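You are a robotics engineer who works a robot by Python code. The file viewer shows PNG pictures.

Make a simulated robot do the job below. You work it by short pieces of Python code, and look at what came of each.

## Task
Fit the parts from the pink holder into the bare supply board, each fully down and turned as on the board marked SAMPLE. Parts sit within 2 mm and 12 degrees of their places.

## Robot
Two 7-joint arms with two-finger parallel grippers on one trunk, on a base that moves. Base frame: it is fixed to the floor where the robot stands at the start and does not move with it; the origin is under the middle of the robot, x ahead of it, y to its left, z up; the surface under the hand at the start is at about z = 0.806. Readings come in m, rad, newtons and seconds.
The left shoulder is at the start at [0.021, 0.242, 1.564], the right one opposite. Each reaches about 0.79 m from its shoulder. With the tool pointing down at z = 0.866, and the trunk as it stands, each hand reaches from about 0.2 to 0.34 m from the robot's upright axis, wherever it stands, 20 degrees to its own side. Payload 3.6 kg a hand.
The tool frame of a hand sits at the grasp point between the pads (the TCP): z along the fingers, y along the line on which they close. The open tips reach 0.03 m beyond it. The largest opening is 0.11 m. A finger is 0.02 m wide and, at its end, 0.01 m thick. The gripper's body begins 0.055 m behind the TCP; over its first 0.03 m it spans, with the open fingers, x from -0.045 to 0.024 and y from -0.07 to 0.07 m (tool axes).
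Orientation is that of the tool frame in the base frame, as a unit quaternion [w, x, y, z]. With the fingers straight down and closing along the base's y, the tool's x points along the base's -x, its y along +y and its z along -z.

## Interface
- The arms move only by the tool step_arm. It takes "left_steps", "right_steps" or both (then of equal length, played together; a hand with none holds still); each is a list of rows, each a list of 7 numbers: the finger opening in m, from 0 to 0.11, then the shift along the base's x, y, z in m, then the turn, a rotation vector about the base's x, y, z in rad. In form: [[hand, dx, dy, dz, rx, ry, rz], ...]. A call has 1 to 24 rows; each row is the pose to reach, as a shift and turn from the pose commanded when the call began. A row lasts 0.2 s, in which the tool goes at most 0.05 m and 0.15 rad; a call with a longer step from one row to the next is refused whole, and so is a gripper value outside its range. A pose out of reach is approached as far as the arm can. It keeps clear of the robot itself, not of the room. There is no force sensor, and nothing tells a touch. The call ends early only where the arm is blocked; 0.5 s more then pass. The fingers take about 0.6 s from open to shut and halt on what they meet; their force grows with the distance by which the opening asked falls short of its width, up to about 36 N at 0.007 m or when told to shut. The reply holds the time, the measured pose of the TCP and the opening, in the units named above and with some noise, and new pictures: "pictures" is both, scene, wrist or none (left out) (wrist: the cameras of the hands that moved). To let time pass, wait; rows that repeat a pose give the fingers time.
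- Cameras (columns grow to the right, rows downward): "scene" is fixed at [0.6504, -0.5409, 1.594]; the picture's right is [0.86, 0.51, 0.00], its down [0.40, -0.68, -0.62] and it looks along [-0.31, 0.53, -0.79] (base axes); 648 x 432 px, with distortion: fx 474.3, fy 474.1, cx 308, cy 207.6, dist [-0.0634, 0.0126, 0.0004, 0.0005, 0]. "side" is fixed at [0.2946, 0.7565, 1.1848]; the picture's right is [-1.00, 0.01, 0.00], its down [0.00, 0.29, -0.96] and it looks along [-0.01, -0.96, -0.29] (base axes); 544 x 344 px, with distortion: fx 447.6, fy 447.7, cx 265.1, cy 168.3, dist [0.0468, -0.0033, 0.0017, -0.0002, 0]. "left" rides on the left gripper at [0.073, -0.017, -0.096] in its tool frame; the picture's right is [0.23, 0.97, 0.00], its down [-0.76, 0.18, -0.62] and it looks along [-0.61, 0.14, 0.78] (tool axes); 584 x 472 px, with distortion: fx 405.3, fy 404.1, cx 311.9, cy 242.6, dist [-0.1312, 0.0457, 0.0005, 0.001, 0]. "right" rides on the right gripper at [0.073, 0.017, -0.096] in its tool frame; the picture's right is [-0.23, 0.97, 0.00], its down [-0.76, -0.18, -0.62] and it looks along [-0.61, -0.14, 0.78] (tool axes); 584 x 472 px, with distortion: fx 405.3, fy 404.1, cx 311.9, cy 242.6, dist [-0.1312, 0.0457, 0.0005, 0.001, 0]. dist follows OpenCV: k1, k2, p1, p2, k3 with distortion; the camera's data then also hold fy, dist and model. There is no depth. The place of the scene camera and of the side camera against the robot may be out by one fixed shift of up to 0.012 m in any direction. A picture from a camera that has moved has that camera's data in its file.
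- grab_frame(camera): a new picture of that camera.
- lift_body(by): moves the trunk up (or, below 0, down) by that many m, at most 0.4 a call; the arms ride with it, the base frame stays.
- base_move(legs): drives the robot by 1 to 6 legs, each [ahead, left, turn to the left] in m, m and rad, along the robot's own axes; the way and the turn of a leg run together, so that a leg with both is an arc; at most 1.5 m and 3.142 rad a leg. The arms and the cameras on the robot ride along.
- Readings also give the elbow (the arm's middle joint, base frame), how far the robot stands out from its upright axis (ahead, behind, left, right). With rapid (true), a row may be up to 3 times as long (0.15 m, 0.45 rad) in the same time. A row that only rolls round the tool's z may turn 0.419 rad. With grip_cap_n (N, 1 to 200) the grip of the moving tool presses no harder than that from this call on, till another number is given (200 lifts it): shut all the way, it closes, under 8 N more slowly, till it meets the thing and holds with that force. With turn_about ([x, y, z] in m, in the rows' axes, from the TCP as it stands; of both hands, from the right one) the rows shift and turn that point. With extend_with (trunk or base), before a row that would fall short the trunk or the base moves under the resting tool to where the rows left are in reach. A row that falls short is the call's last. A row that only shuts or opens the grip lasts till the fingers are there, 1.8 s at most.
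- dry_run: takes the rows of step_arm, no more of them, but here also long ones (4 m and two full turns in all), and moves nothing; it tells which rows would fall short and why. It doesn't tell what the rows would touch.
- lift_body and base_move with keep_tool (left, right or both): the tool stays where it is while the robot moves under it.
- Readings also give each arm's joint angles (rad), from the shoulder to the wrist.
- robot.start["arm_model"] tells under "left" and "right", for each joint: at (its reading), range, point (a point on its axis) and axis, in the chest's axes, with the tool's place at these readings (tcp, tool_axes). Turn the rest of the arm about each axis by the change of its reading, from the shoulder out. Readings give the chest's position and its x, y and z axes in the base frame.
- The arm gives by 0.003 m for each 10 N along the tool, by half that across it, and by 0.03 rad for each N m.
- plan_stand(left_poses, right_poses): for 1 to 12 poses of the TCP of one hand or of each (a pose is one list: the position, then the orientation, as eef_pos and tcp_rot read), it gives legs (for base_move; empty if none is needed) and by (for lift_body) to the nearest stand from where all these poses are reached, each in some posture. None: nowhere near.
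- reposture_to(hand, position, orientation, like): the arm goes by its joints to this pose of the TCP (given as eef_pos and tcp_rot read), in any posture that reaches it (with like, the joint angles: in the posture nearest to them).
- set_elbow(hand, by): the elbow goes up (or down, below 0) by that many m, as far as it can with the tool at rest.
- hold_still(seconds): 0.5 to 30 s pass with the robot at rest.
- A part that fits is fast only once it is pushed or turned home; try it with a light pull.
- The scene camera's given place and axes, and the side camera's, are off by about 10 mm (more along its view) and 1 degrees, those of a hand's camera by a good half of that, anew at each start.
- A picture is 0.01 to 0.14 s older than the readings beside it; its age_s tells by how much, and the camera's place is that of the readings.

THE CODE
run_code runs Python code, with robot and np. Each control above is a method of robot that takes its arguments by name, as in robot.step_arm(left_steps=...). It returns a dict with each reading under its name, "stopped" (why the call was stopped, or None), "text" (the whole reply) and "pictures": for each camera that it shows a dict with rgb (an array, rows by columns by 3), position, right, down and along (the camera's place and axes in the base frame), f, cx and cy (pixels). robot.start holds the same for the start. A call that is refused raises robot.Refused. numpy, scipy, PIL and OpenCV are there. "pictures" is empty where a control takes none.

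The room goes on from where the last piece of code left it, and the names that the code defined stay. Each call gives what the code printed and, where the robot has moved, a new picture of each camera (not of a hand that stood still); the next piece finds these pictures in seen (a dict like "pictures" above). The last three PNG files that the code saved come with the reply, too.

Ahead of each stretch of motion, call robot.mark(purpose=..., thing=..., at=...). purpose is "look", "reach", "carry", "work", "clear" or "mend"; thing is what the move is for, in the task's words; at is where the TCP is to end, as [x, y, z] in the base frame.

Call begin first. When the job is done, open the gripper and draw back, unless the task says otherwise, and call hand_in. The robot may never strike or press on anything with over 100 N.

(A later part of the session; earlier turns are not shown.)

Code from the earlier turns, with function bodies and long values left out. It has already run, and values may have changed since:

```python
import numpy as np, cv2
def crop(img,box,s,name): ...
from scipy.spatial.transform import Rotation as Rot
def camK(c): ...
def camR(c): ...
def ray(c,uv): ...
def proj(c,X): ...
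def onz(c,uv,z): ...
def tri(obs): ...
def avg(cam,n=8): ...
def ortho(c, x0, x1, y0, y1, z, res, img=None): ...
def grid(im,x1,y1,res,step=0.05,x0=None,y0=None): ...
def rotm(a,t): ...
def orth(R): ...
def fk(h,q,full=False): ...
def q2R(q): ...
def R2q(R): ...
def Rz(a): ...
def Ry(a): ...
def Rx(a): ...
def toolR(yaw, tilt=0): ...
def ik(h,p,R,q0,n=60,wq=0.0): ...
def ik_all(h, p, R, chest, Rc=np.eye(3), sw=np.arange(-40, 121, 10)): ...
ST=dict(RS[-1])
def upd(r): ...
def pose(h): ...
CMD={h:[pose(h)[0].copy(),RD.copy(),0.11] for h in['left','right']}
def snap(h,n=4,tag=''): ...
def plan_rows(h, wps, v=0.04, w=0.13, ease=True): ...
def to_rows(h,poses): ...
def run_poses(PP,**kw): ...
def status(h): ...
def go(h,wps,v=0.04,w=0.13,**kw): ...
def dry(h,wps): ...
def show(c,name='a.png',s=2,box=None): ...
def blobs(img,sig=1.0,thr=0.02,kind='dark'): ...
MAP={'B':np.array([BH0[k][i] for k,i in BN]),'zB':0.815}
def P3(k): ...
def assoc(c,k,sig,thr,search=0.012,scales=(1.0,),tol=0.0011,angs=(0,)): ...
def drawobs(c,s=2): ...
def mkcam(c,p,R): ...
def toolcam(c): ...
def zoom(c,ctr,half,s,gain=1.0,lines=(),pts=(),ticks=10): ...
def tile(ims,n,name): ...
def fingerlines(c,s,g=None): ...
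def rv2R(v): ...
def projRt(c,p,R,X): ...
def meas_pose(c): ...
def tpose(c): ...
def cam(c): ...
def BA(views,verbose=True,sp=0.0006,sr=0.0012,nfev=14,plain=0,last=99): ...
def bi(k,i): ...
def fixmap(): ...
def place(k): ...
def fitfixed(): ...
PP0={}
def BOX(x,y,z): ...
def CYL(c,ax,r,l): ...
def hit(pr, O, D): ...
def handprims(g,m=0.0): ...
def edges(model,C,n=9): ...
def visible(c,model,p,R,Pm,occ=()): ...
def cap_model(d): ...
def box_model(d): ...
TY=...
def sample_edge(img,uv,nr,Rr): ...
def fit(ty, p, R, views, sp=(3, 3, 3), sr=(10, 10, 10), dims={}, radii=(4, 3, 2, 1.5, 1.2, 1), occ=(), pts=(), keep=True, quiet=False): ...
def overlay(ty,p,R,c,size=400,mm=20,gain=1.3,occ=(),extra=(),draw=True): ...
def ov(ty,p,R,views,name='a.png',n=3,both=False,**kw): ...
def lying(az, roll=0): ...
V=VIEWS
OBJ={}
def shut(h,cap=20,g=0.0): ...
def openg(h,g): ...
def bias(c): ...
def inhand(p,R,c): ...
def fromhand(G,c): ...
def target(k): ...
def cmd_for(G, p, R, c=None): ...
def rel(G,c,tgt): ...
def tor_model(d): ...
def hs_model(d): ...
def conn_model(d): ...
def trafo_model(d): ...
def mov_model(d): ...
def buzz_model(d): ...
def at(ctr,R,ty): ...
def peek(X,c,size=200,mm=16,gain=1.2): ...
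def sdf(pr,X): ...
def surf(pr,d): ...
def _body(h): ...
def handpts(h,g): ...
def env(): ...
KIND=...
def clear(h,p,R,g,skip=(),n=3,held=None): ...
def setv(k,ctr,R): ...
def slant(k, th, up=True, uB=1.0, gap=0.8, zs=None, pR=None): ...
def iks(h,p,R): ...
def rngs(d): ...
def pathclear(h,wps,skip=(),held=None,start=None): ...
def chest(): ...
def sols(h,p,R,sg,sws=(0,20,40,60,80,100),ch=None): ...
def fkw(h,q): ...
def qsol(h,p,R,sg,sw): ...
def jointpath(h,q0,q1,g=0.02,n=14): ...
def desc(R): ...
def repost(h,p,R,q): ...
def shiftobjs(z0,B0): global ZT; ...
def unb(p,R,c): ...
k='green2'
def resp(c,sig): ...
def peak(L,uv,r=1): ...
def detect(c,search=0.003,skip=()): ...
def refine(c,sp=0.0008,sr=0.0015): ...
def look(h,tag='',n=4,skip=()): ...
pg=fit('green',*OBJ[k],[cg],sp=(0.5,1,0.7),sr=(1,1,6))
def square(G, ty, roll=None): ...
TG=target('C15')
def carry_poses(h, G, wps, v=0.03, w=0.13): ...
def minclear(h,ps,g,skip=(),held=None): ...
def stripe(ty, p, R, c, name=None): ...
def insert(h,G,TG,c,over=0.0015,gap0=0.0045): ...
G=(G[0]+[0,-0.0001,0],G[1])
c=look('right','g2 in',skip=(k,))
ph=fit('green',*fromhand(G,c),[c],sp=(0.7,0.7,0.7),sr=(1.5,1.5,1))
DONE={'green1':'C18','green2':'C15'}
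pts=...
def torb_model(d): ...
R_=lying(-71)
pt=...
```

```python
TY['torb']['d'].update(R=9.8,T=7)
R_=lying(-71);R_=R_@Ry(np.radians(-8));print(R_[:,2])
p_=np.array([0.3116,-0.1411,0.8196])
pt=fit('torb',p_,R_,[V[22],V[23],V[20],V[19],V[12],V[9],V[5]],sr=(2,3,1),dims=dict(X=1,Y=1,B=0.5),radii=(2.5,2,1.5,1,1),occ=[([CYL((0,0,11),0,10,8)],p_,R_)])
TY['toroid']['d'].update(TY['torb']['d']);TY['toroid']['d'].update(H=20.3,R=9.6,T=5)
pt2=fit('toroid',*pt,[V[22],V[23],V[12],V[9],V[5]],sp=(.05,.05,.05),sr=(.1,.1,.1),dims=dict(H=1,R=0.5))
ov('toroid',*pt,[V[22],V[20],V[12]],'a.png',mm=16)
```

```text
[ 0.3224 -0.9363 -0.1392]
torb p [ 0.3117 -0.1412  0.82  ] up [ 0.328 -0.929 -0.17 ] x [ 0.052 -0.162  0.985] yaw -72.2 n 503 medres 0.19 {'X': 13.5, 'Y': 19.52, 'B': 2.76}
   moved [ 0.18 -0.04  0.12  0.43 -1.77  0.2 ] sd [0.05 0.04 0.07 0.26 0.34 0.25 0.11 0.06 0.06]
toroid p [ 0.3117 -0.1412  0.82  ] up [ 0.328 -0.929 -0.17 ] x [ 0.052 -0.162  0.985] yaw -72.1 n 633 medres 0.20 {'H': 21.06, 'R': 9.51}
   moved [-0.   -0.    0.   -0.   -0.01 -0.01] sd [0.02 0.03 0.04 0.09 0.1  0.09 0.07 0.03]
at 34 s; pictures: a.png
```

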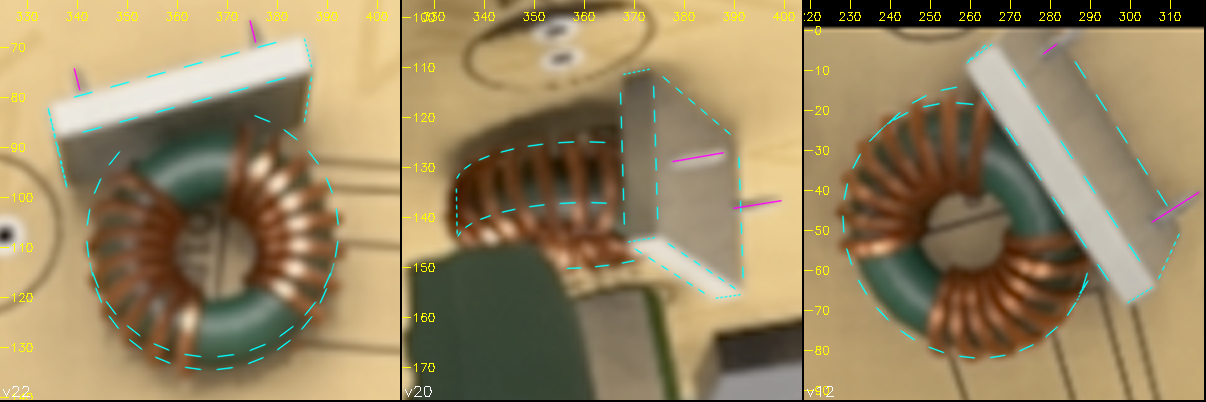

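```python
TY['toroid']['d'].update(T=7.4);OBJ['toroid']=pt;k='toroid';TG=target('L13')
for th in(35,38,41,44):
    tp,tR,G=slant(k,th,False,uB=0.5,zs=MAP['zB'])
    for yw in(0,180):
        ip,iR=cmd_for(G,TG[0],Rz(np.radians(yw)))
        if iR[0,2]>0:break
    print(th,desc(tR),clear('right',tp,tR,0.023,skip=(k,'board','carrier')),'|',desc(iR),clear('right',ip,iR,0.024,skip=(k,),n=4))
```

```text
35 lean az -71 tilt 45 cam az -71 [(0.9, 'f:green2'), (13.0, 'f:green1'), (13.4, 'f:table')] | lean az 180 tilt 55 cam az -0 [(0.5, 'f:board'), (8.6, 'f:carrier'), (9.7, 'b:green2'), (13.1, 'f:table')]
38 lean az -71 tilt 48 cam az -71 [(-0.1, 'f:green2'), (13.0, 'f:green1'), (13.4, 'f:table')] | lean az 180 tilt 52 cam az -0 [(0.5, 'f:board'), (8.6, 'f:carrier'), (11.0, 'b:green2'), (13.1, 'f:table')]
41 lean az -71 tilt 51 cam az -71 [(-1.2, 'f:green2'), (12.9, 'f:green1'), (13.4, 'f:table')] | lean az 180 tilt 49 cam az -0 [(0.5, 'f:board'), (8.6, 'f:carrier'), (13.1, 'f:table'), (13.7, 'b:green2')]
44 lean az -71 tilt 54 cam az -71 [(-2.3, 'f:green2'), (12.0, 'b:clamps'), (12.8, 'f:green1')] | lean az 180 tilt 46 cam az -0 [(0.5, 'f:board'), (8.6, 'f:carrier'), (13.1, 'f:table'), (17.1, 'b:green2')]
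at 34 s; pictures: none, as the robot has not moved
```

```python
def release(h,g,up=0.0012):
    p,R,_=CMD[h];return run_poses({h:[(p+[0,0,up],R,g),(p+[0,0,up],R,g)]})
def seq(h,wps,v=0.04,w=0.14): return plan_rows(h,wps,v,w)
def drysq(h,ps,step=None):
    idx=np.unique(np.round(np.linspace(0,len(ps)-1,min(24,len(ps)))).astype(int));r=robot.dry_run(**{h+'_steps':to_rows(h,[ps[i] for i in idx])});print('dry:',r['text']);return r['text'].startswith('every')
tp,tR,G=slant(k,35,False,uB=0.5,zs=MAP['zB']);pre=tp-0.022*tR[:,2]+[0,0,0.004]
p0,R0,_=CMD['right'];p0=p0+[0,0,0.0012]
a=p0-0.025*R0[:,2]+[0,0,0.012];b_=tp-0.045*tR[:,2]+[0,0,0.012]
wps=[(a,R0,0.018),((a+b_)/2+[0,0,0.006],R0@Rz(-np.pi/2),0.0225),(b_,tR,0.0225),(pre,tR,0.0225)]
ps=seq('right',wps);print(len(ps),minclear('right',ps[1:],None))
ip,iR=cmd_for(G,TG[0],np.eye(3))
if iR[0,2]<0: TG=(TG[0],Rz(np.pi));ip,iR=cmd_for(G,*TG)
ok=drysq('right',seq('right',wps+[(tp,tR,None),(tp+[0,0,0.03],tR,None),(ip+[0,0,0.03],iR,None),(ip,iR,None)]))
if ok:
    robot.mark(purpose='clear',thing='green capacitor, seated in C15',at=list(a));release('right',0.017)
    robot.mark(purpose='reach',thing='ring coil lying on the supply board',at=list(tp));go('right',wps,w=0.14)
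    c=look('right','tor pre')
    tile([overlay('toroid',*OBJ[k],c,400,18),overlay('green',*OBJ['green2'],c,400,18)],2,'a.png')
```

```text
26 [(2.1, 'f:green2', '25/25'), (16.3, 'f:green1', '25/25'), (18.2, 'f:toroid', '25/25'), (20.4, 'f:board', '25/25')]
dry: right hand would fall short: row 14, 15, 16, 17, 18, 19, 20, 21, 22 (row 14: joint 5, 7 at its end (1 is at the shoulder); short by 0.002 m and 1.309 rad; another posture of the arm reaches the last pose; with extend_with the robot looks for a place from which the rows are in reach)
at 34 s; pictures: scene, side
```

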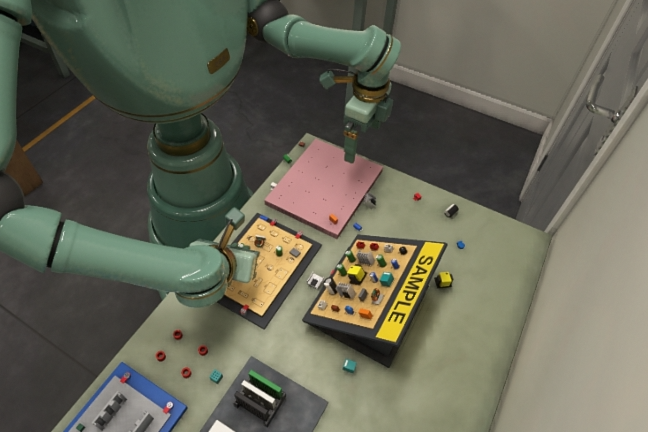

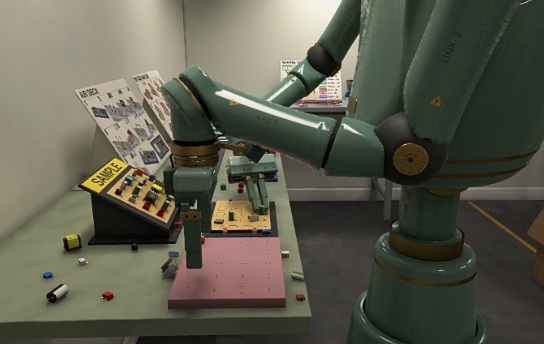

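```python
def to_rows(h,poses):
    p0,R0,_=CMD[h];out=[];prev=np.zeros(3)
    for p,R,g in poses:
        rv=Rot.from_matrix(R@R0.T).as_rotvec();n=np.linalg.norm(rv)
        if n>1e-6:
            alt=rv*(1-2*np.pi/n)
            if np.linalg.norm(alt-prev)<np.linalg.norm(rv-prev):rv=alt
        prev=rv;out.append([float(np.clip(g,0,0.11))]+[float(x) for x in p-p0]+[float(x) for x in rv])
    return out
ok=drysq('right',seq('right',wps+[(tp,tR,None),(tp+[0,0,0.03],tR,None),(ip+[0,0,0.03],iR,None),(ip,iR,None)]))
print(desc(iR));sols('right',ip,iR,-1)
if ok:
    robot.mark(purpose='clear',thing='green capacitor, seated in C15',at=list(a));release('right',0.017)
    robot.mark(purpose='reach',thing='ring coil lying on the supply board',at=list(tp));go('right',wps,w=0.14)
    c=look('right','tor pre')
    tile([overlay('toroid',*OBJ[k],c,400,18),overlay('green',*OBJ['green2'],c,400,18)],2,'a.png')
```

```text
dry: every row is in reach
lean az 180 tilt 55 cam az -0
   sw 0 [-0.36  0.04 -0.1   1.69 -0.18 -0.4  -2.72] m 0.28 elbow [-0.06 -0.25  1.06]
   sw 20 [-0.31  0.28 -0.35  1.69 -0.49 -0.54 -2.06] m 0.68 elbow [-0.04 -0.32  1.06]
   sw 40 [-0.18  0.5  -0.64  1.69 -0.56 -0.75 -1.61] m 0.82 elbow [-0.   -0.38  1.07]
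   sw 60 [ 0.04  0.68 -1.01  1.69 -0.49 -0.97 -1.25] m 0.82 elbow [ 0.05 -0.42  1.1 ]
   sw 80 [ 0.36  0.76 -1.46  1.69 -0.36 -1.18 -0.93] m 0.82 elbow [ 0.11 -0.43  1.12]
   sw 100 [ 0.7   0.73 -1.93  1.69 -0.19 -1.38 -0.61] m 0.63 elbow [ 0.18 -0.43  1.15]
right t 35.3 pos [ 0.3036 -0.2039  0.8424] err mm [ 1.3  0.3 -0.4] rot err deg [-0.09  0.01  0.2 ] grip 0.0175 q [0.394, 0.803, -1.037, 1.431, 2.058, -1.18, 1.705] chest [0.0156, 0.0003, 1.3537]
right t 41.5 pos [ 0.3273 -0.1853  0.8608] err mm [ 0.4 -1.2 -0.6] rot err deg [0.1  0.06 0.13] grip 0.0224 q [0.274, 0.613, -0.653, 1.408, 1.929, -1.562, -1.257] chest [0.0155, 0.0001, 1.3537]
v24 right 19 marks med 0.17 dp [-0.32 -0.42 -0.42] sd [0.04 0.07 0.05] true-cmd [ 0.11 -1.58 -1.02] [0.11 0.05 0.05]
at 41 s; pictures: scene, right, side, a.png
```

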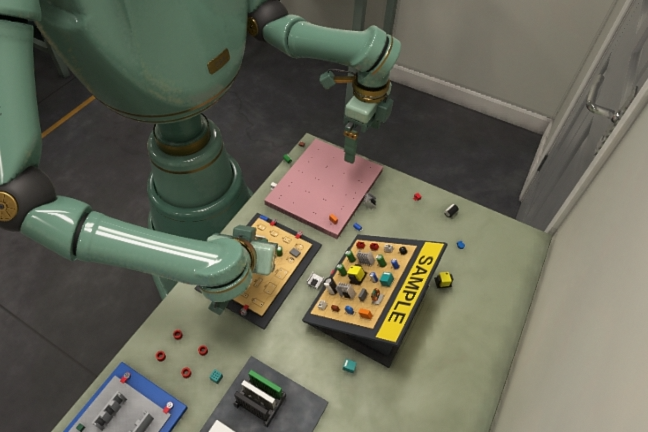

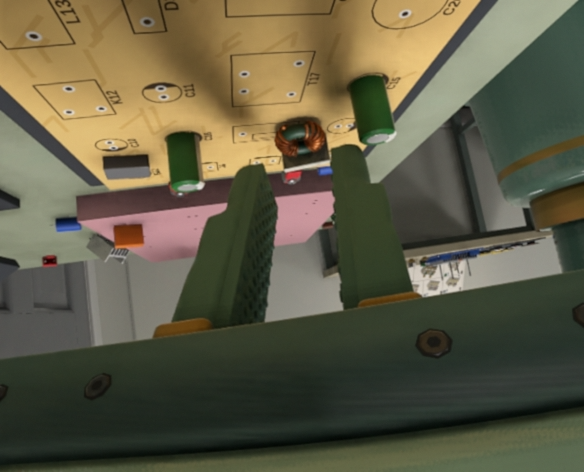

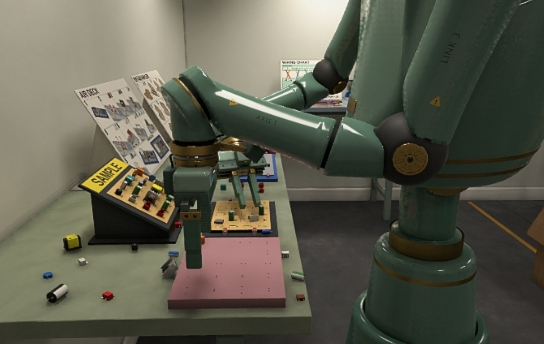

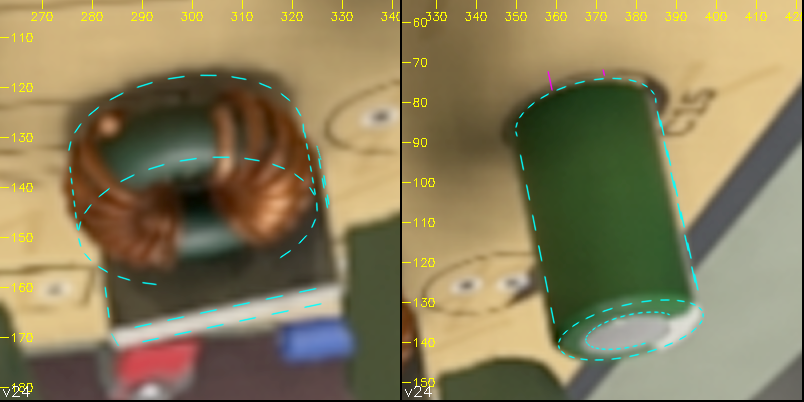

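```python
def approach(h,tp,tR,c,g,d=0.006,v=0.008):
    a,b_=unb(tp,tR,c);return go(h,[(a-d*tR[:,2]+[0,0,0.001],b_,g),(a,b_,g)],v=v)
tp,tR,G=slant(k,35,False,uB=0.5,gap=0.9,zs=MAP['zB'])
approach('right',tp,tR,c,0.0225)
c1=look('right','tor at');print((tpose(c1)[0]-tp)*1e3,tR.T@(tpose(c1)[0]-tp)*1e3)
if np.abs(tpose(c1)[0]-tp).max()<0.0012:
    shut('right',15)
    cg=look('right','tor grip');pg=fit('toroid',*OBJ[k],[cg],sp=(0.5,.5,0.5),sr=(1,2,1),radii=(2,1.5,1,1));G=inhand(*pg,cg);print(G)
    tile([overlay('toroid',*OBJ[k],c1,500,20),overlay('toroid',*OBJ[k],cg,500,20)],2,'a.png')
```

```text
right t 42.7 pos [ 0.3215 -0.1684  0.8445] err mm [-0.1 -0.4  1.6] rot err deg [0.18 0.14 0.1 ] grip 0.0224 q [0.265, 0.559, -0.667, 1.361, 1.876, -1.524, -1.285] chest [0.0155, 0.0004, 1.3537]
v25 right 13 marks med 0.17 dp [ 0.61 -0.67 -1.83] sd [0.03 0.08 0.05] true-cmd [ 0.5  -1.11 -0.22] [0.06 0.18 0.1 ]
[0.3896 0.469  0.7934] [-0.7807 -0.5235 -0.343 ]
right t 43.2 pos [ 0.3219 -0.1684  0.8449] err mm [ 0.3 -0.4  2. ] rot err deg [0.09 0.2  0.13] grip 0.0191 q [0.267, 0.559, -0.667, 1.361, 1.878, -1.525, -1.285] chest [0.0156, 0.0003, 1.3537]
v26 right 15 marks med 0.22 dp [ 0.73 -0.65 -1.91] sd [0.03 0.08 0.05] true-cmd [ 1.02 -1.09  0.09] [0.09 0.19 0.02]
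toroid p [ 0.3119 -0.1414  0.8195] up [ 0.326 -0.93  -0.167] x [ 0.049 -0.16   0.986] yaw -73.1 n 77 medres 0.11 {}
   moved [ 0.19 -0.16 -0.48 -0.1   0.17  0.15] sd [0.16 0.46 0.16 0.81 0.62 0.82]
(array([-0.0045,  0.0008,  0.0376]), array([[-0.5763,  0.0046,  0.8172],
       [ 0.0094,  1.    ,  0.001 ],
       [-0.8172,  0.0082, -0.5764]]))
at 43 s; pictures: scene, right, side, a.png
```

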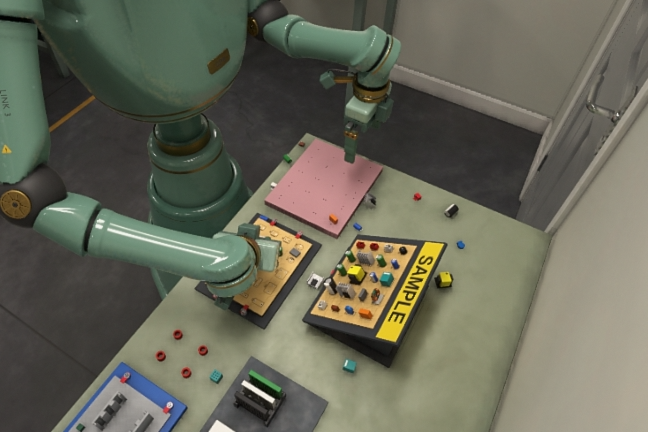

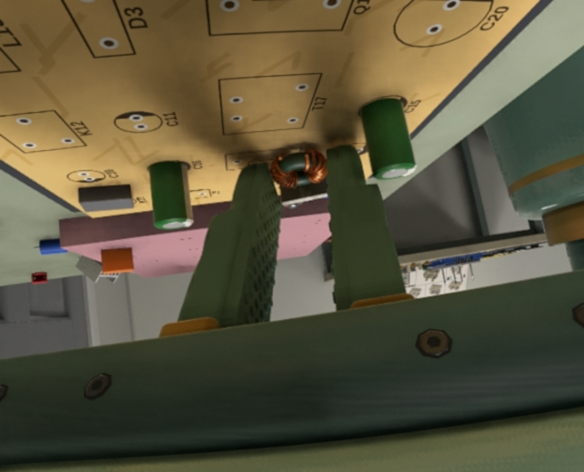

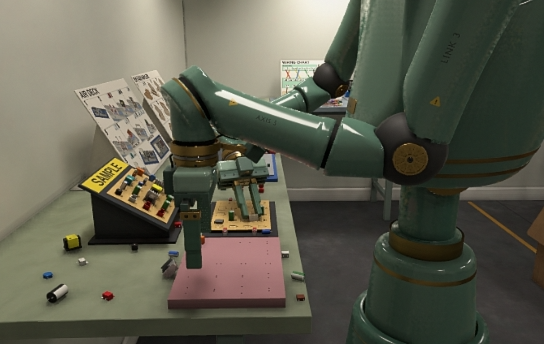

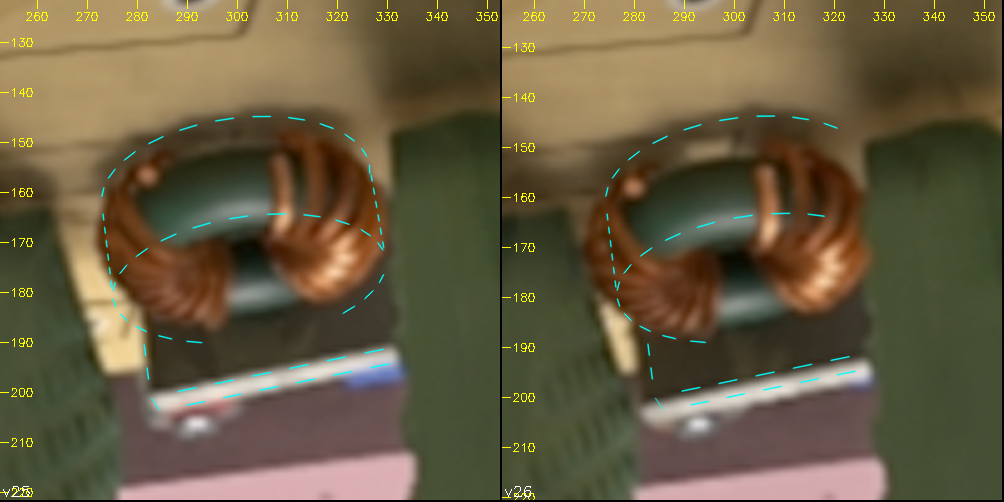

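```python
def hover(h,k,G,TG,W,lift=0.03,hi=0.03,gap=0.008,mid=(),thr=3,lift_dir=None,force=False):
    ip,iR=cmd_for(G,*TG);p0,R0,_=CMD[h]
    wps=[(p0+(np.array([0,0,lift]) if lift_dir is None else lift_dir),R0,None)]+list(mid)+[(ip+[0,0,hi],iR,None),(ip+[0,0,gap],iR,None)]
    ps=carry_poses(h,G,wps,v=0.035,w=0.135);mc=minclear(h,ps,W,held=(k,G));print(len(ps),desc(iR),mc)
    if not drysq(h,ps+[(ip,iR,0.0)]) or (mc[0][0]<thr and not force):return None
    robot.mark(purpose='carry',thing=NAME[k],at=[float(x) for x in ip]);run_poses({h:ps})
    return look(h,k+' hover',skip=(k,))
NAME={'green1':'green capacitor','green2':'green capacitor','green3':'green capacitor','blue1':'blue capacitor','blue2':'blue capacitor','bigcap':'large black capacitor','orange':'orange box capacitor','bridge':'grey rectifier','brown':'brown fuse','relay':'teal relay','toroid':'ring coil','hs1':'heat sink with transistor','hs2':'heat sink with transistor','rconn1':'red connector','rconn2':'red connector','wconn1':'white connector','wconn2':'white connector','trafo':'yellow transformer','mov':'blue disc varistor','buzz':'black buzzer'}
G=square(G,'toroid',roll=0);TG=(target('L13')[0],np.eye(3))
if cmd_for(G,*TG)[1][0,2]<0:TG=(TG[0],Rz(np.pi))
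c=hover('right',k,G,TG,0.019,lift=0.025,thr=1)
if c:
    ph=fit('torb',*fromhand(G,c),[c],sp=(0.7,0.7,0.5),sr=(1,3,1),radii=(3,2,1.5,1),occ=[([CYL((0,0,11.5),0,9.6,7)],)+fromhand(G,c)]);print(inhand(*ph,c)[0],G[0]);rel(G,c,TG)
    tile([overlay('toroid',*ph,c,500,20),overlay('toroid',*fromhand(G,c),c,500,20)],2,'a.png')
```

```text
18 lean az -180 tilt 55 cam az -0 [(7.9, 'f:board', '18/18'), (8.0, 'part:board', '18/18'), (13.8, 'b:green2', '18/18'), (14.0, 'f:green2', '2/18')]
dry: every row is in reach
right t 47.4 pos [ 0.3576 -0.2234  0.8446] err mm [-1.1 -0.7 -1.4] rot err deg [-0.05  0.14 -0.15] grip 0.0191 q [0.026, 0.689, -0.993, 1.738, -0.464, -0.981, -1.279] chest [0.0138, -0.0004, 1.3539]
v27 right 12 marks med 0.17 dp [-0.28  0.27  0.21] sd [0.07 0.06 0.12] true-cmd [-1.43 -0.38 -1.17] [ 0.04  0.12 -0.09]
torb p [ 0.3852 -0.2231  0.8194] up [-0.008 -0.001  1.   ] x [-1.     0.    -0.008] yaw 180.0 n 19 medres 0.18 {}
   moved [-0.26  0.07 -0.06  0.01  0.59  0.08] sd [0.36 0.27 0.48 0.96 2.55 0.87]
[-0.0047 -0.0001  0.0375] [-0.0045  0.      0.0376]
  part-target mm [-1.48 -0.41  6.77] deg [ 0.   0.1 -0.1]
at 47 s; pictures: scene, right, side, a.png
```

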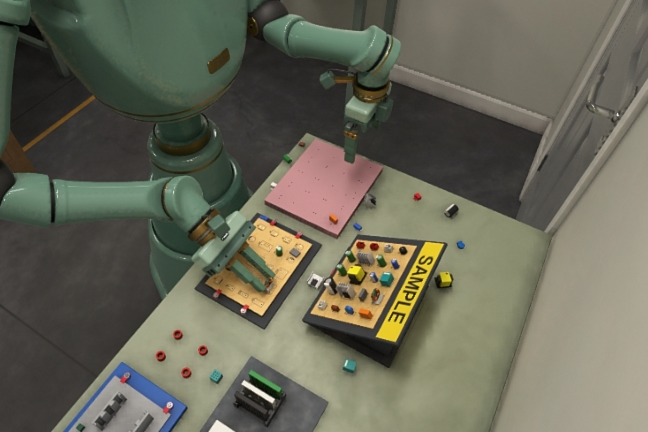

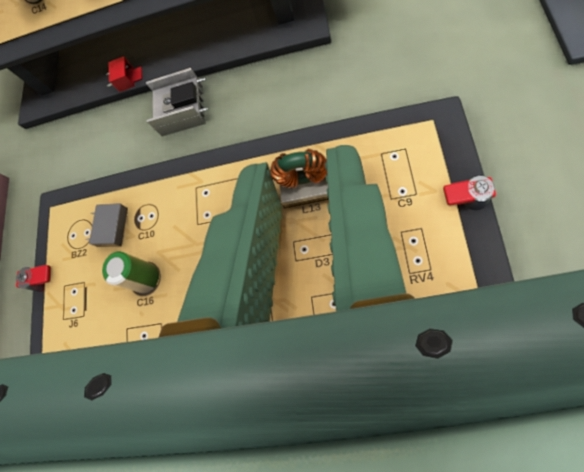

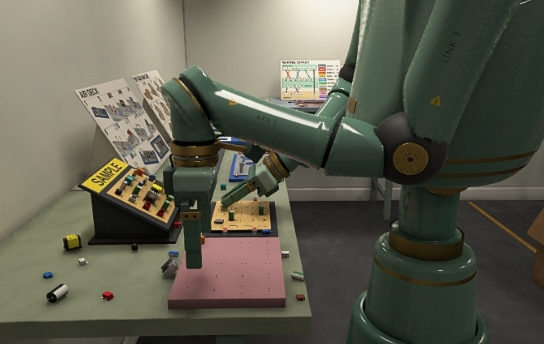

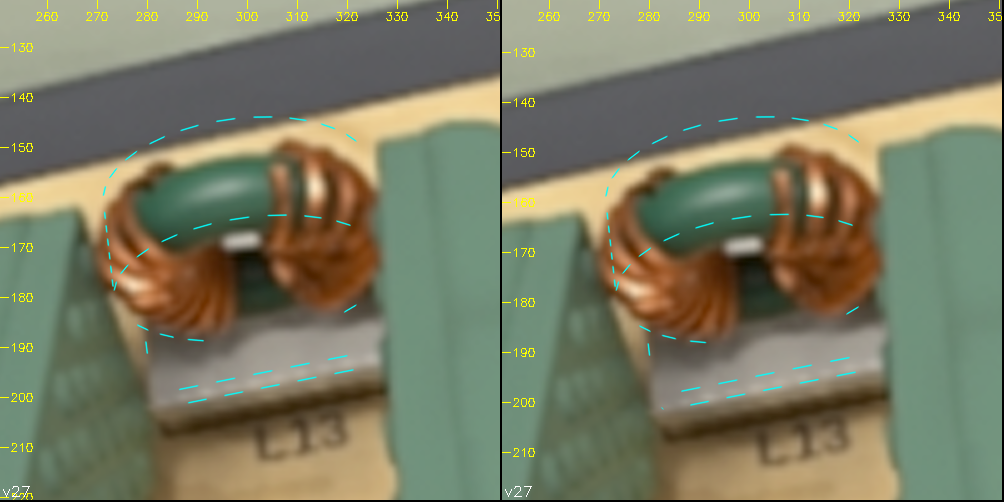

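```python
G1=square(inhand(*OBJ['toroid'],c1),'toroid',roll=0);print(G1[0],G[0])
tile([overlay('toroid',*fromhand(G1,c),c,600,11,gain=1.0),overlay('toroid',*fromhand(G1,c1),c1,600,11,gain=1.5)],2,'a.png')
```

```text
[-0.0052  0.      0.037 ] [-0.0045  0.      0.0376]
at 47 s; pictures: a.png
```

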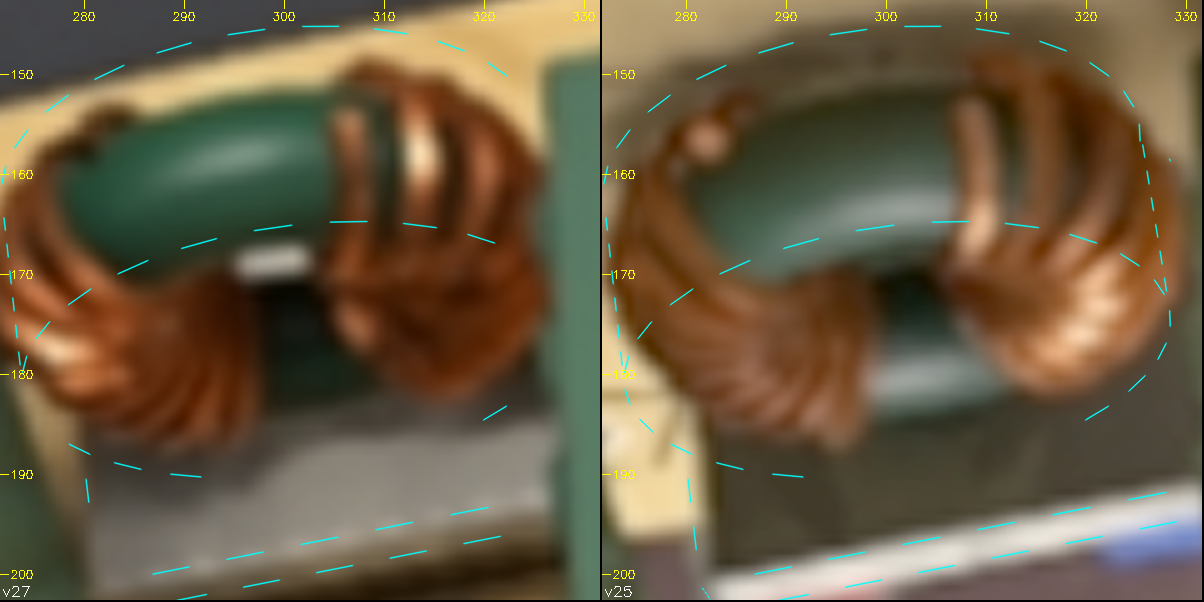

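```python
G=(G1[0]+G1[1][:,0]*0.0002,G1[1]);print(clear('right',*cmd_for(G,*TG),0.019,skip=(k,)))
p1,R1=insert('right',G,TG,c,over=0.0012)
c=look('right','tor in',skip=(k,));rel(G,c,TG)
tile([overlay('toroid',*TG,c,500,20)],1,'a.png')
```

```text
[(0.1, 'f:board'), (8.2, 'f:carrier'), (10.2, 'b:green2')]
right t 48.5 pos [ 0.3601 -0.2227  0.8393] err mm [-1.  -0.3  1.2] rot err deg [ 0.14 -0.05 -0.03] grip 0.0191 q [0.033, 0.672, -0.995, 1.7, -0.499, -0.958, -1.258] chest [0.0134, -0.0003, 1.354]
v28 right 13 marks med 0.14 dp [ 0.23  0.31 -0.71] sd [0.05 0.05 0.1 ] true-cmd [-0.76 -0.03  0.52] [ 0.26 -0.06 -0.17]
  part-target mm [0.75 0.41 0.58] deg [ 0.2 -0.2 -0.1]
at 49 s; pictures: scene, right, side, a.png
```

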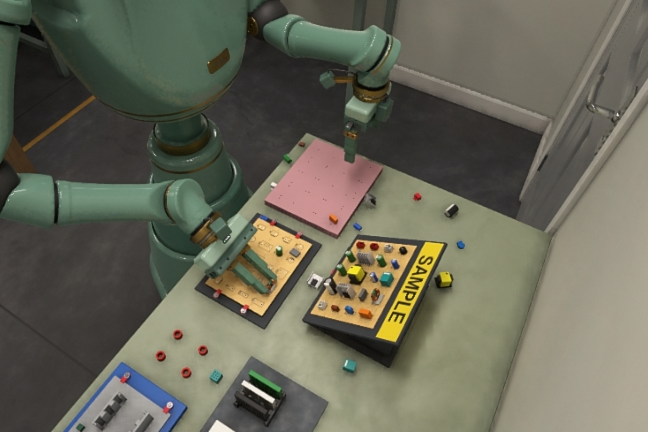

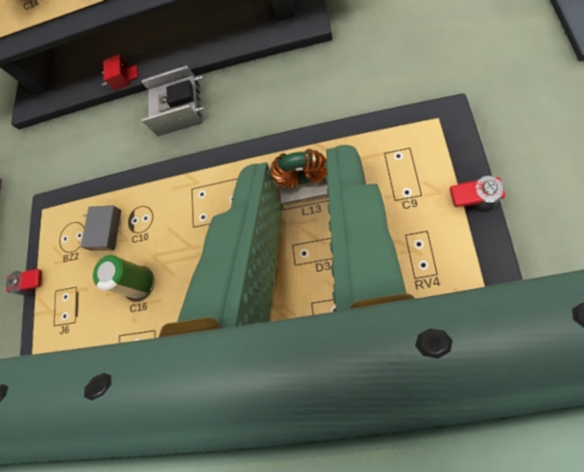

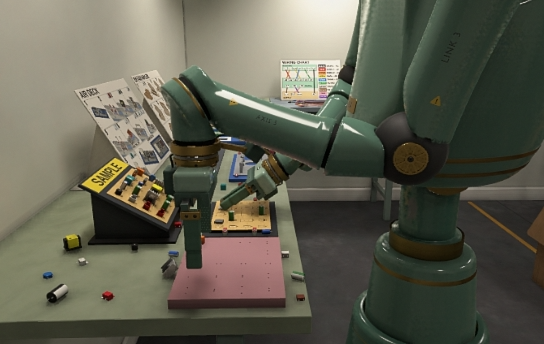

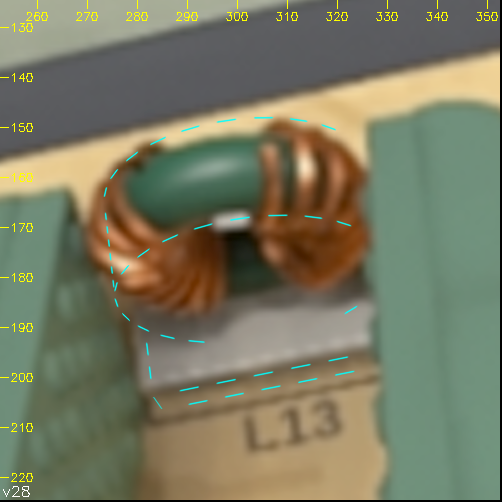

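```python
p0,R0,_=CMD['right'];robot.mark(purpose='clear',thing='ring coil, seated in L13',at=list(p0-0.02*R0[:,2]+[0,0,0.02]))
release('right',0.025,up=0.0012)
go('right',[(p0-0.012*R0[:,2]+[0,0,0.006],None,0.026),(p0-0.02*R0[:,2]+[0,0,0.024],None,0.026)],v=0.02)
OBJ[k]=TG;c=look('right','tor done');sd=snap('side');sc_=snap('scene')
ring=[([CYL((0,0,11.5),0,9.6,7)],)+TG]
pf=fit('torb',*TG,[c],sp=(1,1,1),sr=(2,2,4),radii=(3,2,1.5,1),occ=ring);print((pf[0]-TG[0])*1e3)
OBJ['bridge']=fit('bridge',*OBJ['bridge'],[c,V[28],V[24],V[22],V[7]],sr=(.5,.5,.5),dims=dict(X=.3,Y=.3,H=.3))
OBJ['hs1']=fit('hs',*OBJ['hs1'],[c,V[28],V[27],V[7],V[5]],sr=(1,1,1),dims=dict(X=.3,Y=.3,H=.3))
R_=lying(-90,90)
OBJ['rconn1']=fit('conn',PP0['rconn1']+[0,0.005,-0.001],R_,[c,V[28],V[27],V[7],V[2],V[3],V[19]],sr=(2,8,2),dims=dict(X=1,Y=1,B=1,H=1.5,W=1,t=0.5),radii=(6,4,3,2,1.5,1))
tile([overlay('toroid',*TG,c,400,18),overlay('toroid',*TG,sd,400,18),overlay('hs',*OBJ['hs1'],c,400,22)]+[overlay('conn',*OBJ['rconn1'],x,400,16) for x in(c,V[7],V[19])],3,'a.png')
```

```text
right t 49.0 pos [ 0.3602 -0.223   0.8393] err mm [-0.9 -0.6  0. ] rot err deg [ 0.04 -0.25 -0.09] grip 0.0252 q [0.031, 0.672, -0.995, 1.698, -0.503, -0.96, -1.257] chest [0.0136, -0.0004, 1.3539]
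right t 50.1 pos [ 0.3466 -0.2235  0.8739] err mm [ 1.9 -1.1  0.4] rot err deg [ 0.2  -0.15 -0.14] grip 0.0251 q [-0.021, 0.744, -0.969, 1.874, -0.421, -1.051, -1.304] chest [0.0137, -0.0004, 1.3539]
v29 right 9 marks med 0.11 dp [-1.64 -0.38 -1.  ] sd [0.11 0.09 0.17] true-cmd [ 0.28 -1.49 -0.6 ] [ 0.22 -0.12 -0.17]
torb p [ 0.3869 -0.2217  0.8129] up [-0.006 -0.006  1.   ] x [-1.    -0.001 -0.006] yaw -180.0 n 51 medres 0.18 {}
   moved [ 0.04  0.95  0.3  -0.35  0.35  0.03] sd [0.43 0.31 0.88 1.84 1.81 1.43]
[0.1029 1.007  0.2955]
bridge p [ 0.3873 -0.129   0.8157] up [-0.17  -0.985 -0.004] x [-0.002 -0.003  1.   ] yaw -123.2 n 398 medres 0.22 {'X': 5.39, 'Y': 17.58, 'H': 12.7}
   moved [ 0.04 -0.09 -0.03 -0.29 -0.31 -0.06] sd [0.04 0.08 0.08 0.26 0.39 0.37 0.11 0.07 0.08]
hs p [ 0.4486 -0.175   0.806 ] up [-0.03   1.    -0.003] x [1.    0.03  0.005] yaw 1.7 n 1163 medres 0.25 {'X': 23.65, 'Y': 13.7, 'H': 23.9}
   moved [-0.1  -0.08  0.15  0.3  -0.11  0.18] sd [0.07 0.04 0.09 0.26 0.15 0.31 0.11 0.12 0.05]
conn p [ 0.4728 -0.1295  0.8087] up [ 0.063 -0.998  0.006] x [-0.998 -0.063 -0.022] yaw -176.4 n 1050 medres 0.13 {'X': 12.9, 'Y': 10.25, 'B': 9.23, 'H': 13.25, 'W': 10.02, 't': 1.91}
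   moved [ 0.3   0.18  0.23  0.3  -3.6   1.29] sd [0.12 0.09 0.12 0.78 0.61 0.84 0.22 0.2  0.11 0.15 0.39 0.31]
at 50 s; pictures: scene, right, side, a.png
```

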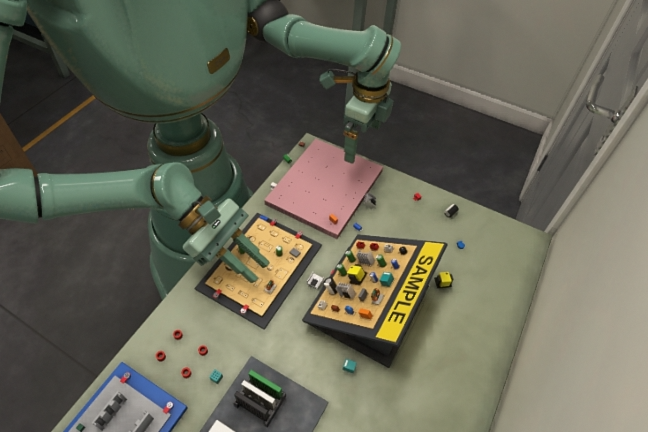

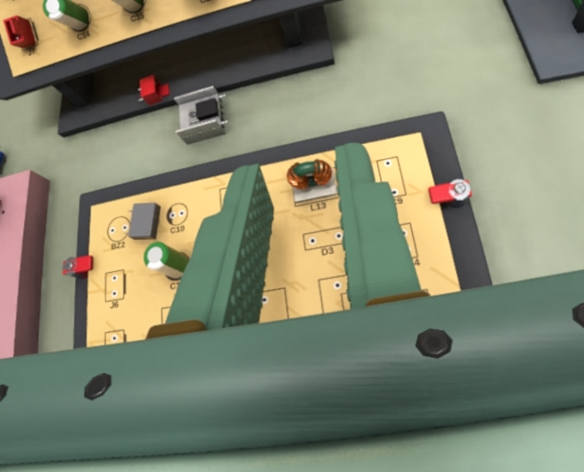

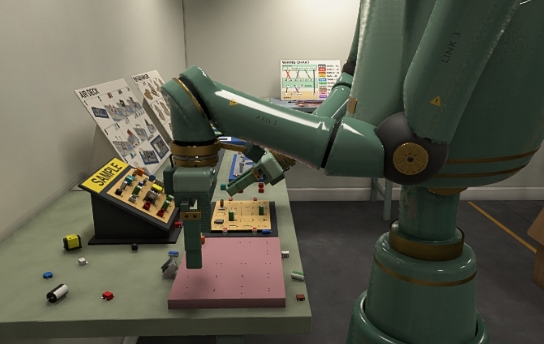

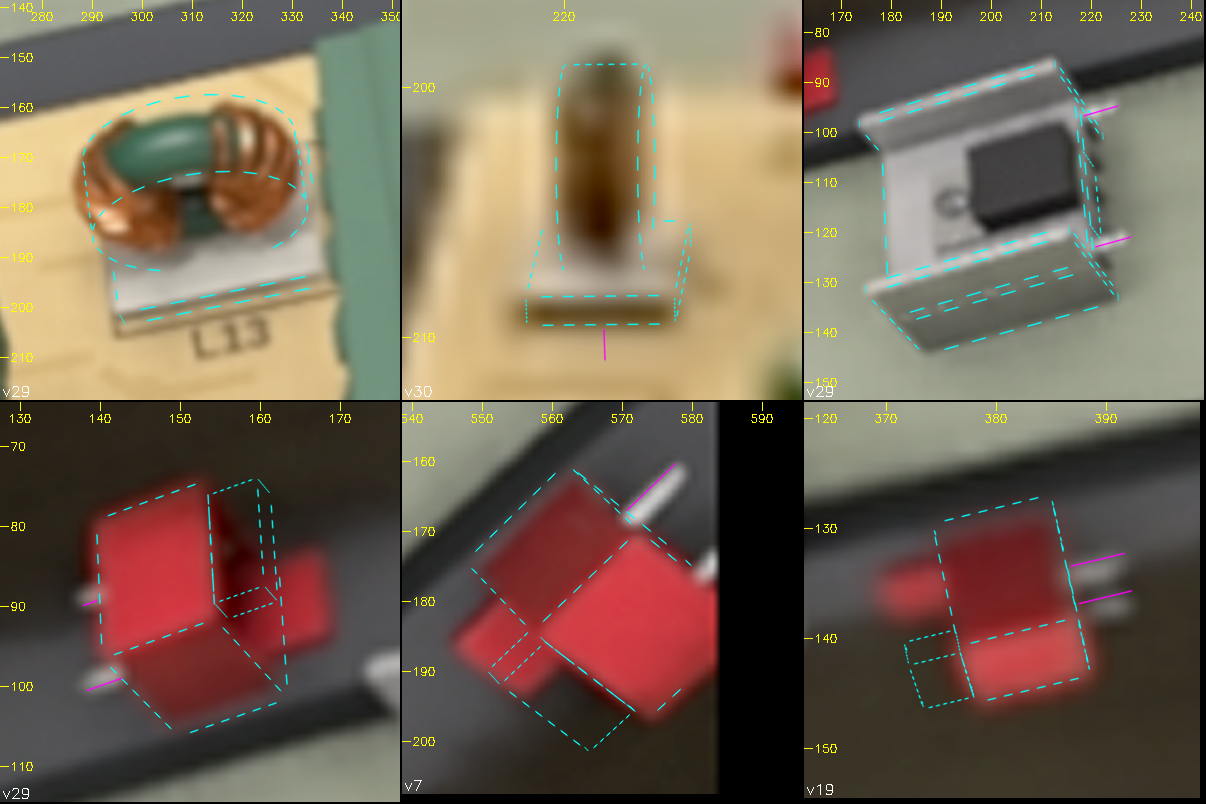

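```python
OBJ['toroid']=(TG[0]+[0.0001,0.001,0],TG[1]);DONE['toroid']='L13'
TY['conn']['d'].update(X=12.7,Y=9.5,B=9.2,H=14,W=7.5,t=1.5)
OBJ['rconn1']=fit('conn',OBJ['rconn1'][0],lying(-86.5,-90),[c,V[28],V[27],V[7],V[2],V[3],V[19]],sr=(2,3,2),dims=dict(X=1,Y=1,B=1,H=1.5,W=1,t=0.5))
TY['hs']['d'].update(p=1.0)
OBJ['hs1']=fit('hs',OBJ['hs1'][0],lying(91.7,-90),[c,V[28],V[27],V[7],V[5]],sr=(1,1,1),dims=dict(X=.3,Y=.3,H=.3,p=1,q0=1,q1=1))
tile([overlay('hs',*OBJ['hs1'],c,400,22)]+[overlay('conn',*OBJ['rconn1'],x,400,16) for x in(c,V[19])],3,'a.png')
def topgrip(k,yaw,zs,gap=0.8,du=0.0,tilt=0):
    # plain grip from above at the part's middle (du: shift toward its top, mm)
    p,R=OBJ[k];ctr=p+R[:,2]*(TY[KIND[k]]['d']['H']/2+du)*1e-3;tR=toolR(yaw,tilt)
    tip=np.array([ctr[0],ctr[1],zs+gap*1e-3+0.01*abs(np.sin(np.radians(tilt)))]);tp=tip-0.03*tR[:,2];return tp,tR,(tR.T@(p-tp),tR.T@R)
k='bridge';tp,tR,G=topgrip(k,80.2,MAP['zB'],du=-1);print(clear('right',tp,tR,0.023,skip=(k,'board')))
for az in(-110,-120,-130):
    R_=lying(az);pL=np.array([0.338,-0.2045,MAP['zB']+0.0027]);lp,lR=cmd_for(G,pL,R_)
    for th in(52,55,58):
        a,b_,G2=slant(k,th,False,uB=-0.7,gap=0.5,zs=MAP['zB'],pR=(pL,R_))
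        print(az,th,clear('right',lp,lR,0.023,skip=(k,'board'),n=1),clear('right',a,b_,0.023,skip=(k,'board'),n=3))
```

```text
conn p [ 0.4725 -0.1295  0.8096] up [ 0.09  -0.996  0.027] x [0.996 0.09  0.02 ] yaw 5.2 n 1033 medres 0.19 {'X': 13.02, 'Y': 8.4, 'B': 9.33, 'H': 13.93, 'W': 7.53, 't': 0.44}
   moved [-0.05 -0.02  1.11 -1.54  1.67  1.15] sd [0.1  0.08 0.1  0.66 0.56 0.83 0.22 0.15 0.1  0.1  0.19 0.13]
hs p [ 0.4485 -0.1751  0.806 ] up [-0.034  0.999  0.004] x [-0.999 -0.034 -0.002] yaw -178.1 n 1494 medres 0.26 {'X': 23.69, 'Y': 13.61, 'H': 23.88, 'p': 0.74, 'q0': 0.43, 'q1': 11.68}
   moved [-0.13 -0.01  0.12 -0.26  0.22 -0.12] sd [0.06 0.04 0.09 0.25 0.14 0.29 0.11 0.12 0.05 0.09 0.07 0.07]
[(4.7, 'f:green1'), (8.9, 'f:carrier'), (13.4, 'f:table')]
-110 52 [(8.5, 'f:carrier')] [(8.6, 'f:carrier'), (13.1, 'f:table'), (18.7, 'b:other')]
-110 55 [(8.5, 'f:carrier')] [(8.6, 'f:carrier'), (13.1, 'f:table'), (14.0, 'b:other')]
-110 58 [(8.5, 'f:carrier')] [(8.6, 'f:carrier'), (10.6, 'b:table'), (12.3, 'b:other')]
-120 52 [(8.5, 'f:carrier')] [(8.6, 'f:carrier'), (13.1, 'f:table'), (19.7, 'f:green2')]
-120 55 [(8.5, 'f:carrier')] [(8.6, 'f:carrier'), (13.1, 'f:table'), (19.1, 'b:table')]
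-120 58 [(8.5, 'f:carrier')] [(8.6, 'f:carrier'), (10.6, 'b:table'), (13.1, 'f:table')]
-130 52 [(8.5, 'f:carrier')] [(8.6, 'f:carrier'), (13.1, 'f:table'), (18.5, 'f:green2')]
-130 55 [(8.5, 'f:carrier')] [(8.6, 'f:carrier'), (13.1, 'f:table'), (18.5, 'f:green2')]
-130 58 [(8.5, 'f:carrier')] [(8.6, 'f:carrier'), (11.6, 'b:table'), (13.1, 'f:table')]
at 50 s; pictures: a.png
```

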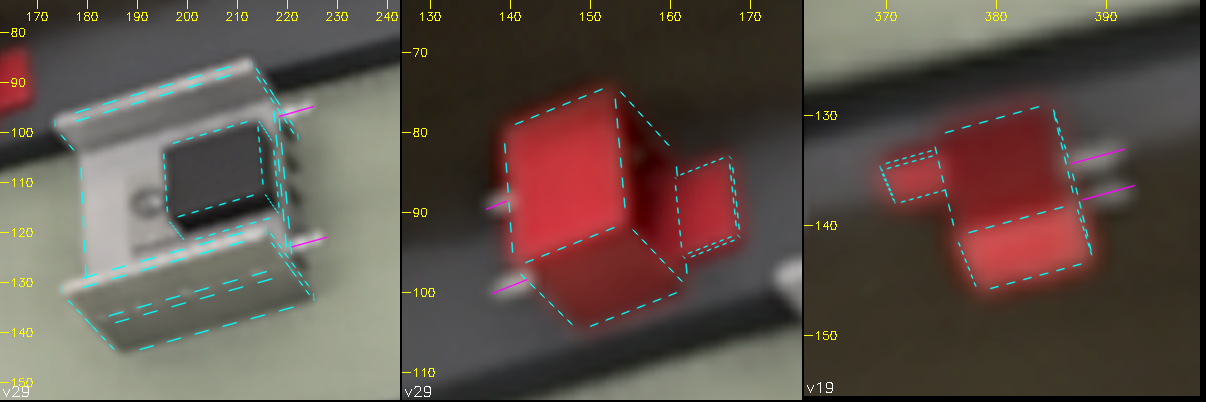

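```python
TY['conn']['d'].update(t=1.0,Y=8.6)
def reach(h,k,tp,tR,g,pre,via=(),thr=3,extra=(),v=0.04,skip=()):
    wps=list(via)+[(pre,tR,g)];ps=seq(h,wps,v);mc=minclear(h,ps[1:] if len(ps)>1 else ps,None,skip);print(len(ps),desc(tR),mc)
    sv=CMD[h];CMD[h]=[pre,tR,g];more=seq(h,[(tp,tR,g)]+list(extra));CMD[h]=sv
    if not drysq(h,ps+more) or mc[0][0]<thr:return None
    robot.mark(purpose='reach',thing=NAME[k],at=[float(x) for x in tp]);run_poses({h:ps});return look(h,k+' pre')
R_=lying(-115);pL=np.array([0.338,-0.2045,MAP['zB']+0.0027]);lp,lR=cmd_for(G,pL,R_)
a,b_,G2=slant(k,55,False,uB=-0.7,gap=0.5,zs=MAP['zB'],pR=(pL,R_))
c=reach('right',k,tp,tR,0.024,tp+[0,0,0.014],via=[(tp+[-0.008,-0.012,0.045],Rot.from_rotvec(0.9*Rot.from_matrix(tR@CMD['right'][1].T).as_rotvec()).as_matrix()@CMD['right'][1],0.024),(tp+[0,0,0.032],tR,0.024)],extra=[(lp,lR,None),(a,b_,None)])
if c: ov('bridge',*OBJ[k],[c],'a.png',mm=22)
```

```text
16 lean az -180 tilt 0 cam az -100 [(4.7, 'f:green1', '15/15'), (9.6, 'f:bridge', '15/15'), (14.8, 'f:board', '15/15'), (20.5, 'f:clamps', '15/15')]
dry: every row is in reach
right t 54.3 pos [ 0.3864 -0.1347  0.857 ] err mm [ 0.  -0.4 -0.4] rot err deg [-0.09 -0.07 -0.18] grip 0.0245 q [0.182, -0.075, -0.258, 1.508, 0.649, -2.044, -0.45] chest [0.0138, -0.0004, 1.3539]
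v32 right 15 marks med 0.14 dp [-0.29 -0.26  0.33] sd [0.06 0.06 0.09] true-cmd [-0.28 -0.68 -0.11] [-0.05 -0.18 -0.11]
at 54 s; pictures: scene, right, side, a.png
```

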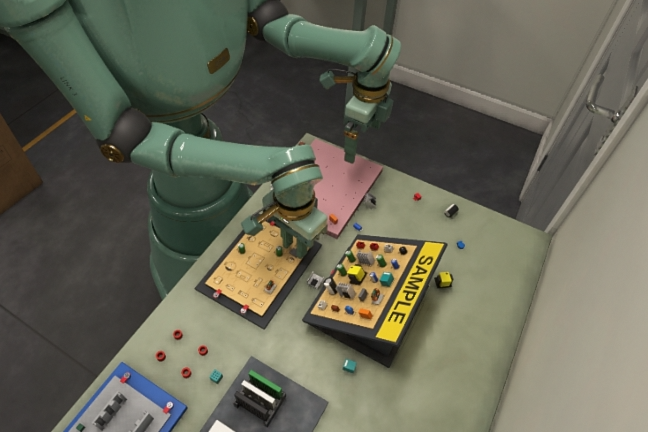

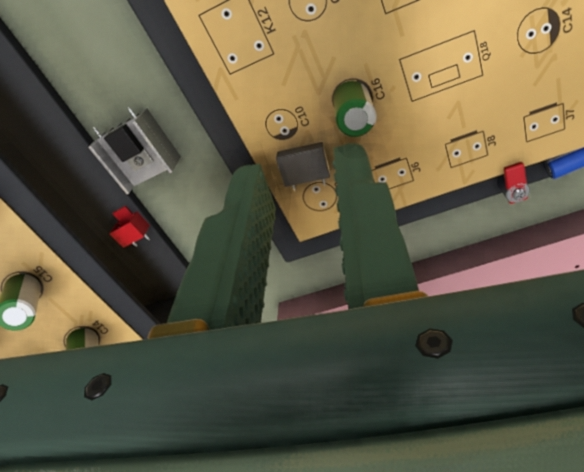

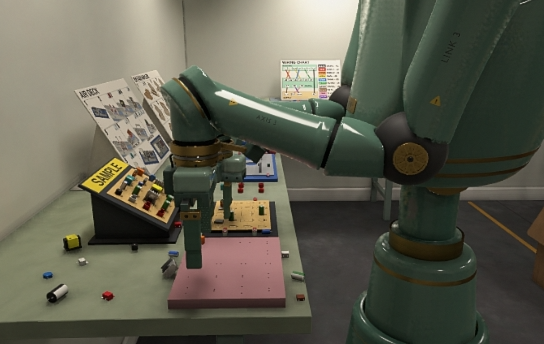

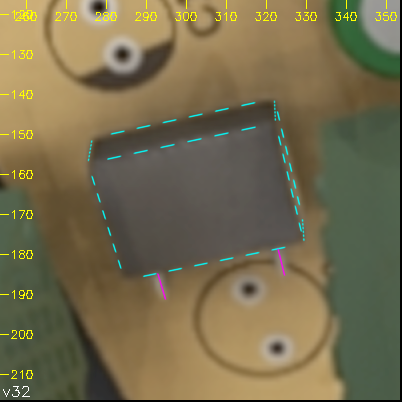

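```python
def grasp(h,k,tp,tR,c,g,cap=15,d=0.005,sp=(0.7,0.7,0.5),sr=(1.5,1.5,1.5),roll=0,ty=None):
    approach(h,tp,tR,c,g,d=d);shut(h,cap);cg=look(h,k+' grip');ty=ty or KIND[k]
    G0=square(inhand(*OBJ[k],cg),ty,roll);pg=fit(ty,*fromhand(G0,cg),[cg],sp=sp,sr=sr,radii=(3,2,1.5,1));G=square(inhand(*pg,cg),ty,roll)
    print('tool off',np.round(tR.T@(tpose(cg)[0]-tp)*1e3,2),'G',np.round(G[0]*1e3,2),'G0',np.round(G0[0]*1e3,2));return cg,G,G0
cg,G,G0=grasp('right',k,tp,tR,c,0.023,12)
ov('bridge',*fromhand(G,cg),[cg],'a.png',mm=22)
if 0.016<ST['right_grip_width']<0.019:
    c=hover('right',k,G,(pL,R_),0.0176,lift=0.027,hi=0.025,gap=0.006,thr=2)
    if c: rel(G,c,(pL,R_))
```

```text
right t 55.4 pos [ 0.3877 -0.1319  0.8436] err mm [1.  1.7 0.1] rot err deg [-0.14 -0.26 -0.29] grip 0.0236 q [0.19, -0.061, -0.279, 1.456, 0.632, -1.974, -0.466] chest [0.0138, -0.0002, 1.354]
right t 56.6 pos [ 0.3881 -0.1319  0.8436] err mm [1.4 1.7 0.1] rot err deg [ 0.04 -0.11 -0.13] grip 0.0171 q [0.192, -0.063, -0.278, 1.452, 0.632, -1.977, -0.466] chest [0.0137, -0.0002, 1.3539]
v33 right 7 marks med 0.09 dp [-1.19 -1.09 -0.05] sd [0.07 0.12 0.16] true-cmd [0.24 0.61 0.01] [ 0.03 -0.13 -0.12]
bridge p [ 0.3876 -0.129   0.8157] up [-0.171 -0.985 -0.015] x [-0.001 -0.015  1.   ] yaw -94.1 n 26 medres 0.27 {}
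   moved [ 0.01  0.06 -0.06 -0.02 -0.67 -0.02] sd [0.69 0.27 0.46 1.09 1.25 1.41]
tool off [-1.36 -0.29 -0.11] G [-4.02  0.   27.82] G0 [-3.96  0.   27.83]
5 lean az 65 tilt 1 cam az -115 [(6.0, 'part:board', '5/5'), (6.4, 'f:board', '5/5'), (6.9, 'part:green1', '2/5'), (7.4, 'f:green1', '2/5')]
dry: every row is in reach
right t 58.2 pos [ 0.3375 -0.2087  0.8485] err mm [ 1.  -0.9 -0.7] rot err deg [-0.05  0.25 -0.16] grip 0.0171 q [-0.002, -0.023, -0.093, 1.707, 0.661, -2.07, -0.346] chest [0.0136, -0.0001, 1.3539]
v34 right 9 marks med 0.16 dp [-0.48  0.79  0.54] sd [0.08 0.07 0.09] true-cmd [ 0.55 -0.12 -0.17] [-0.1   0.22 -0.12]
  part-target mm [ 0.45 -0.17  5.82] deg [-0.1  0.2 -0.1]
at 58 s; pictures: scene, right, side, a.png
```

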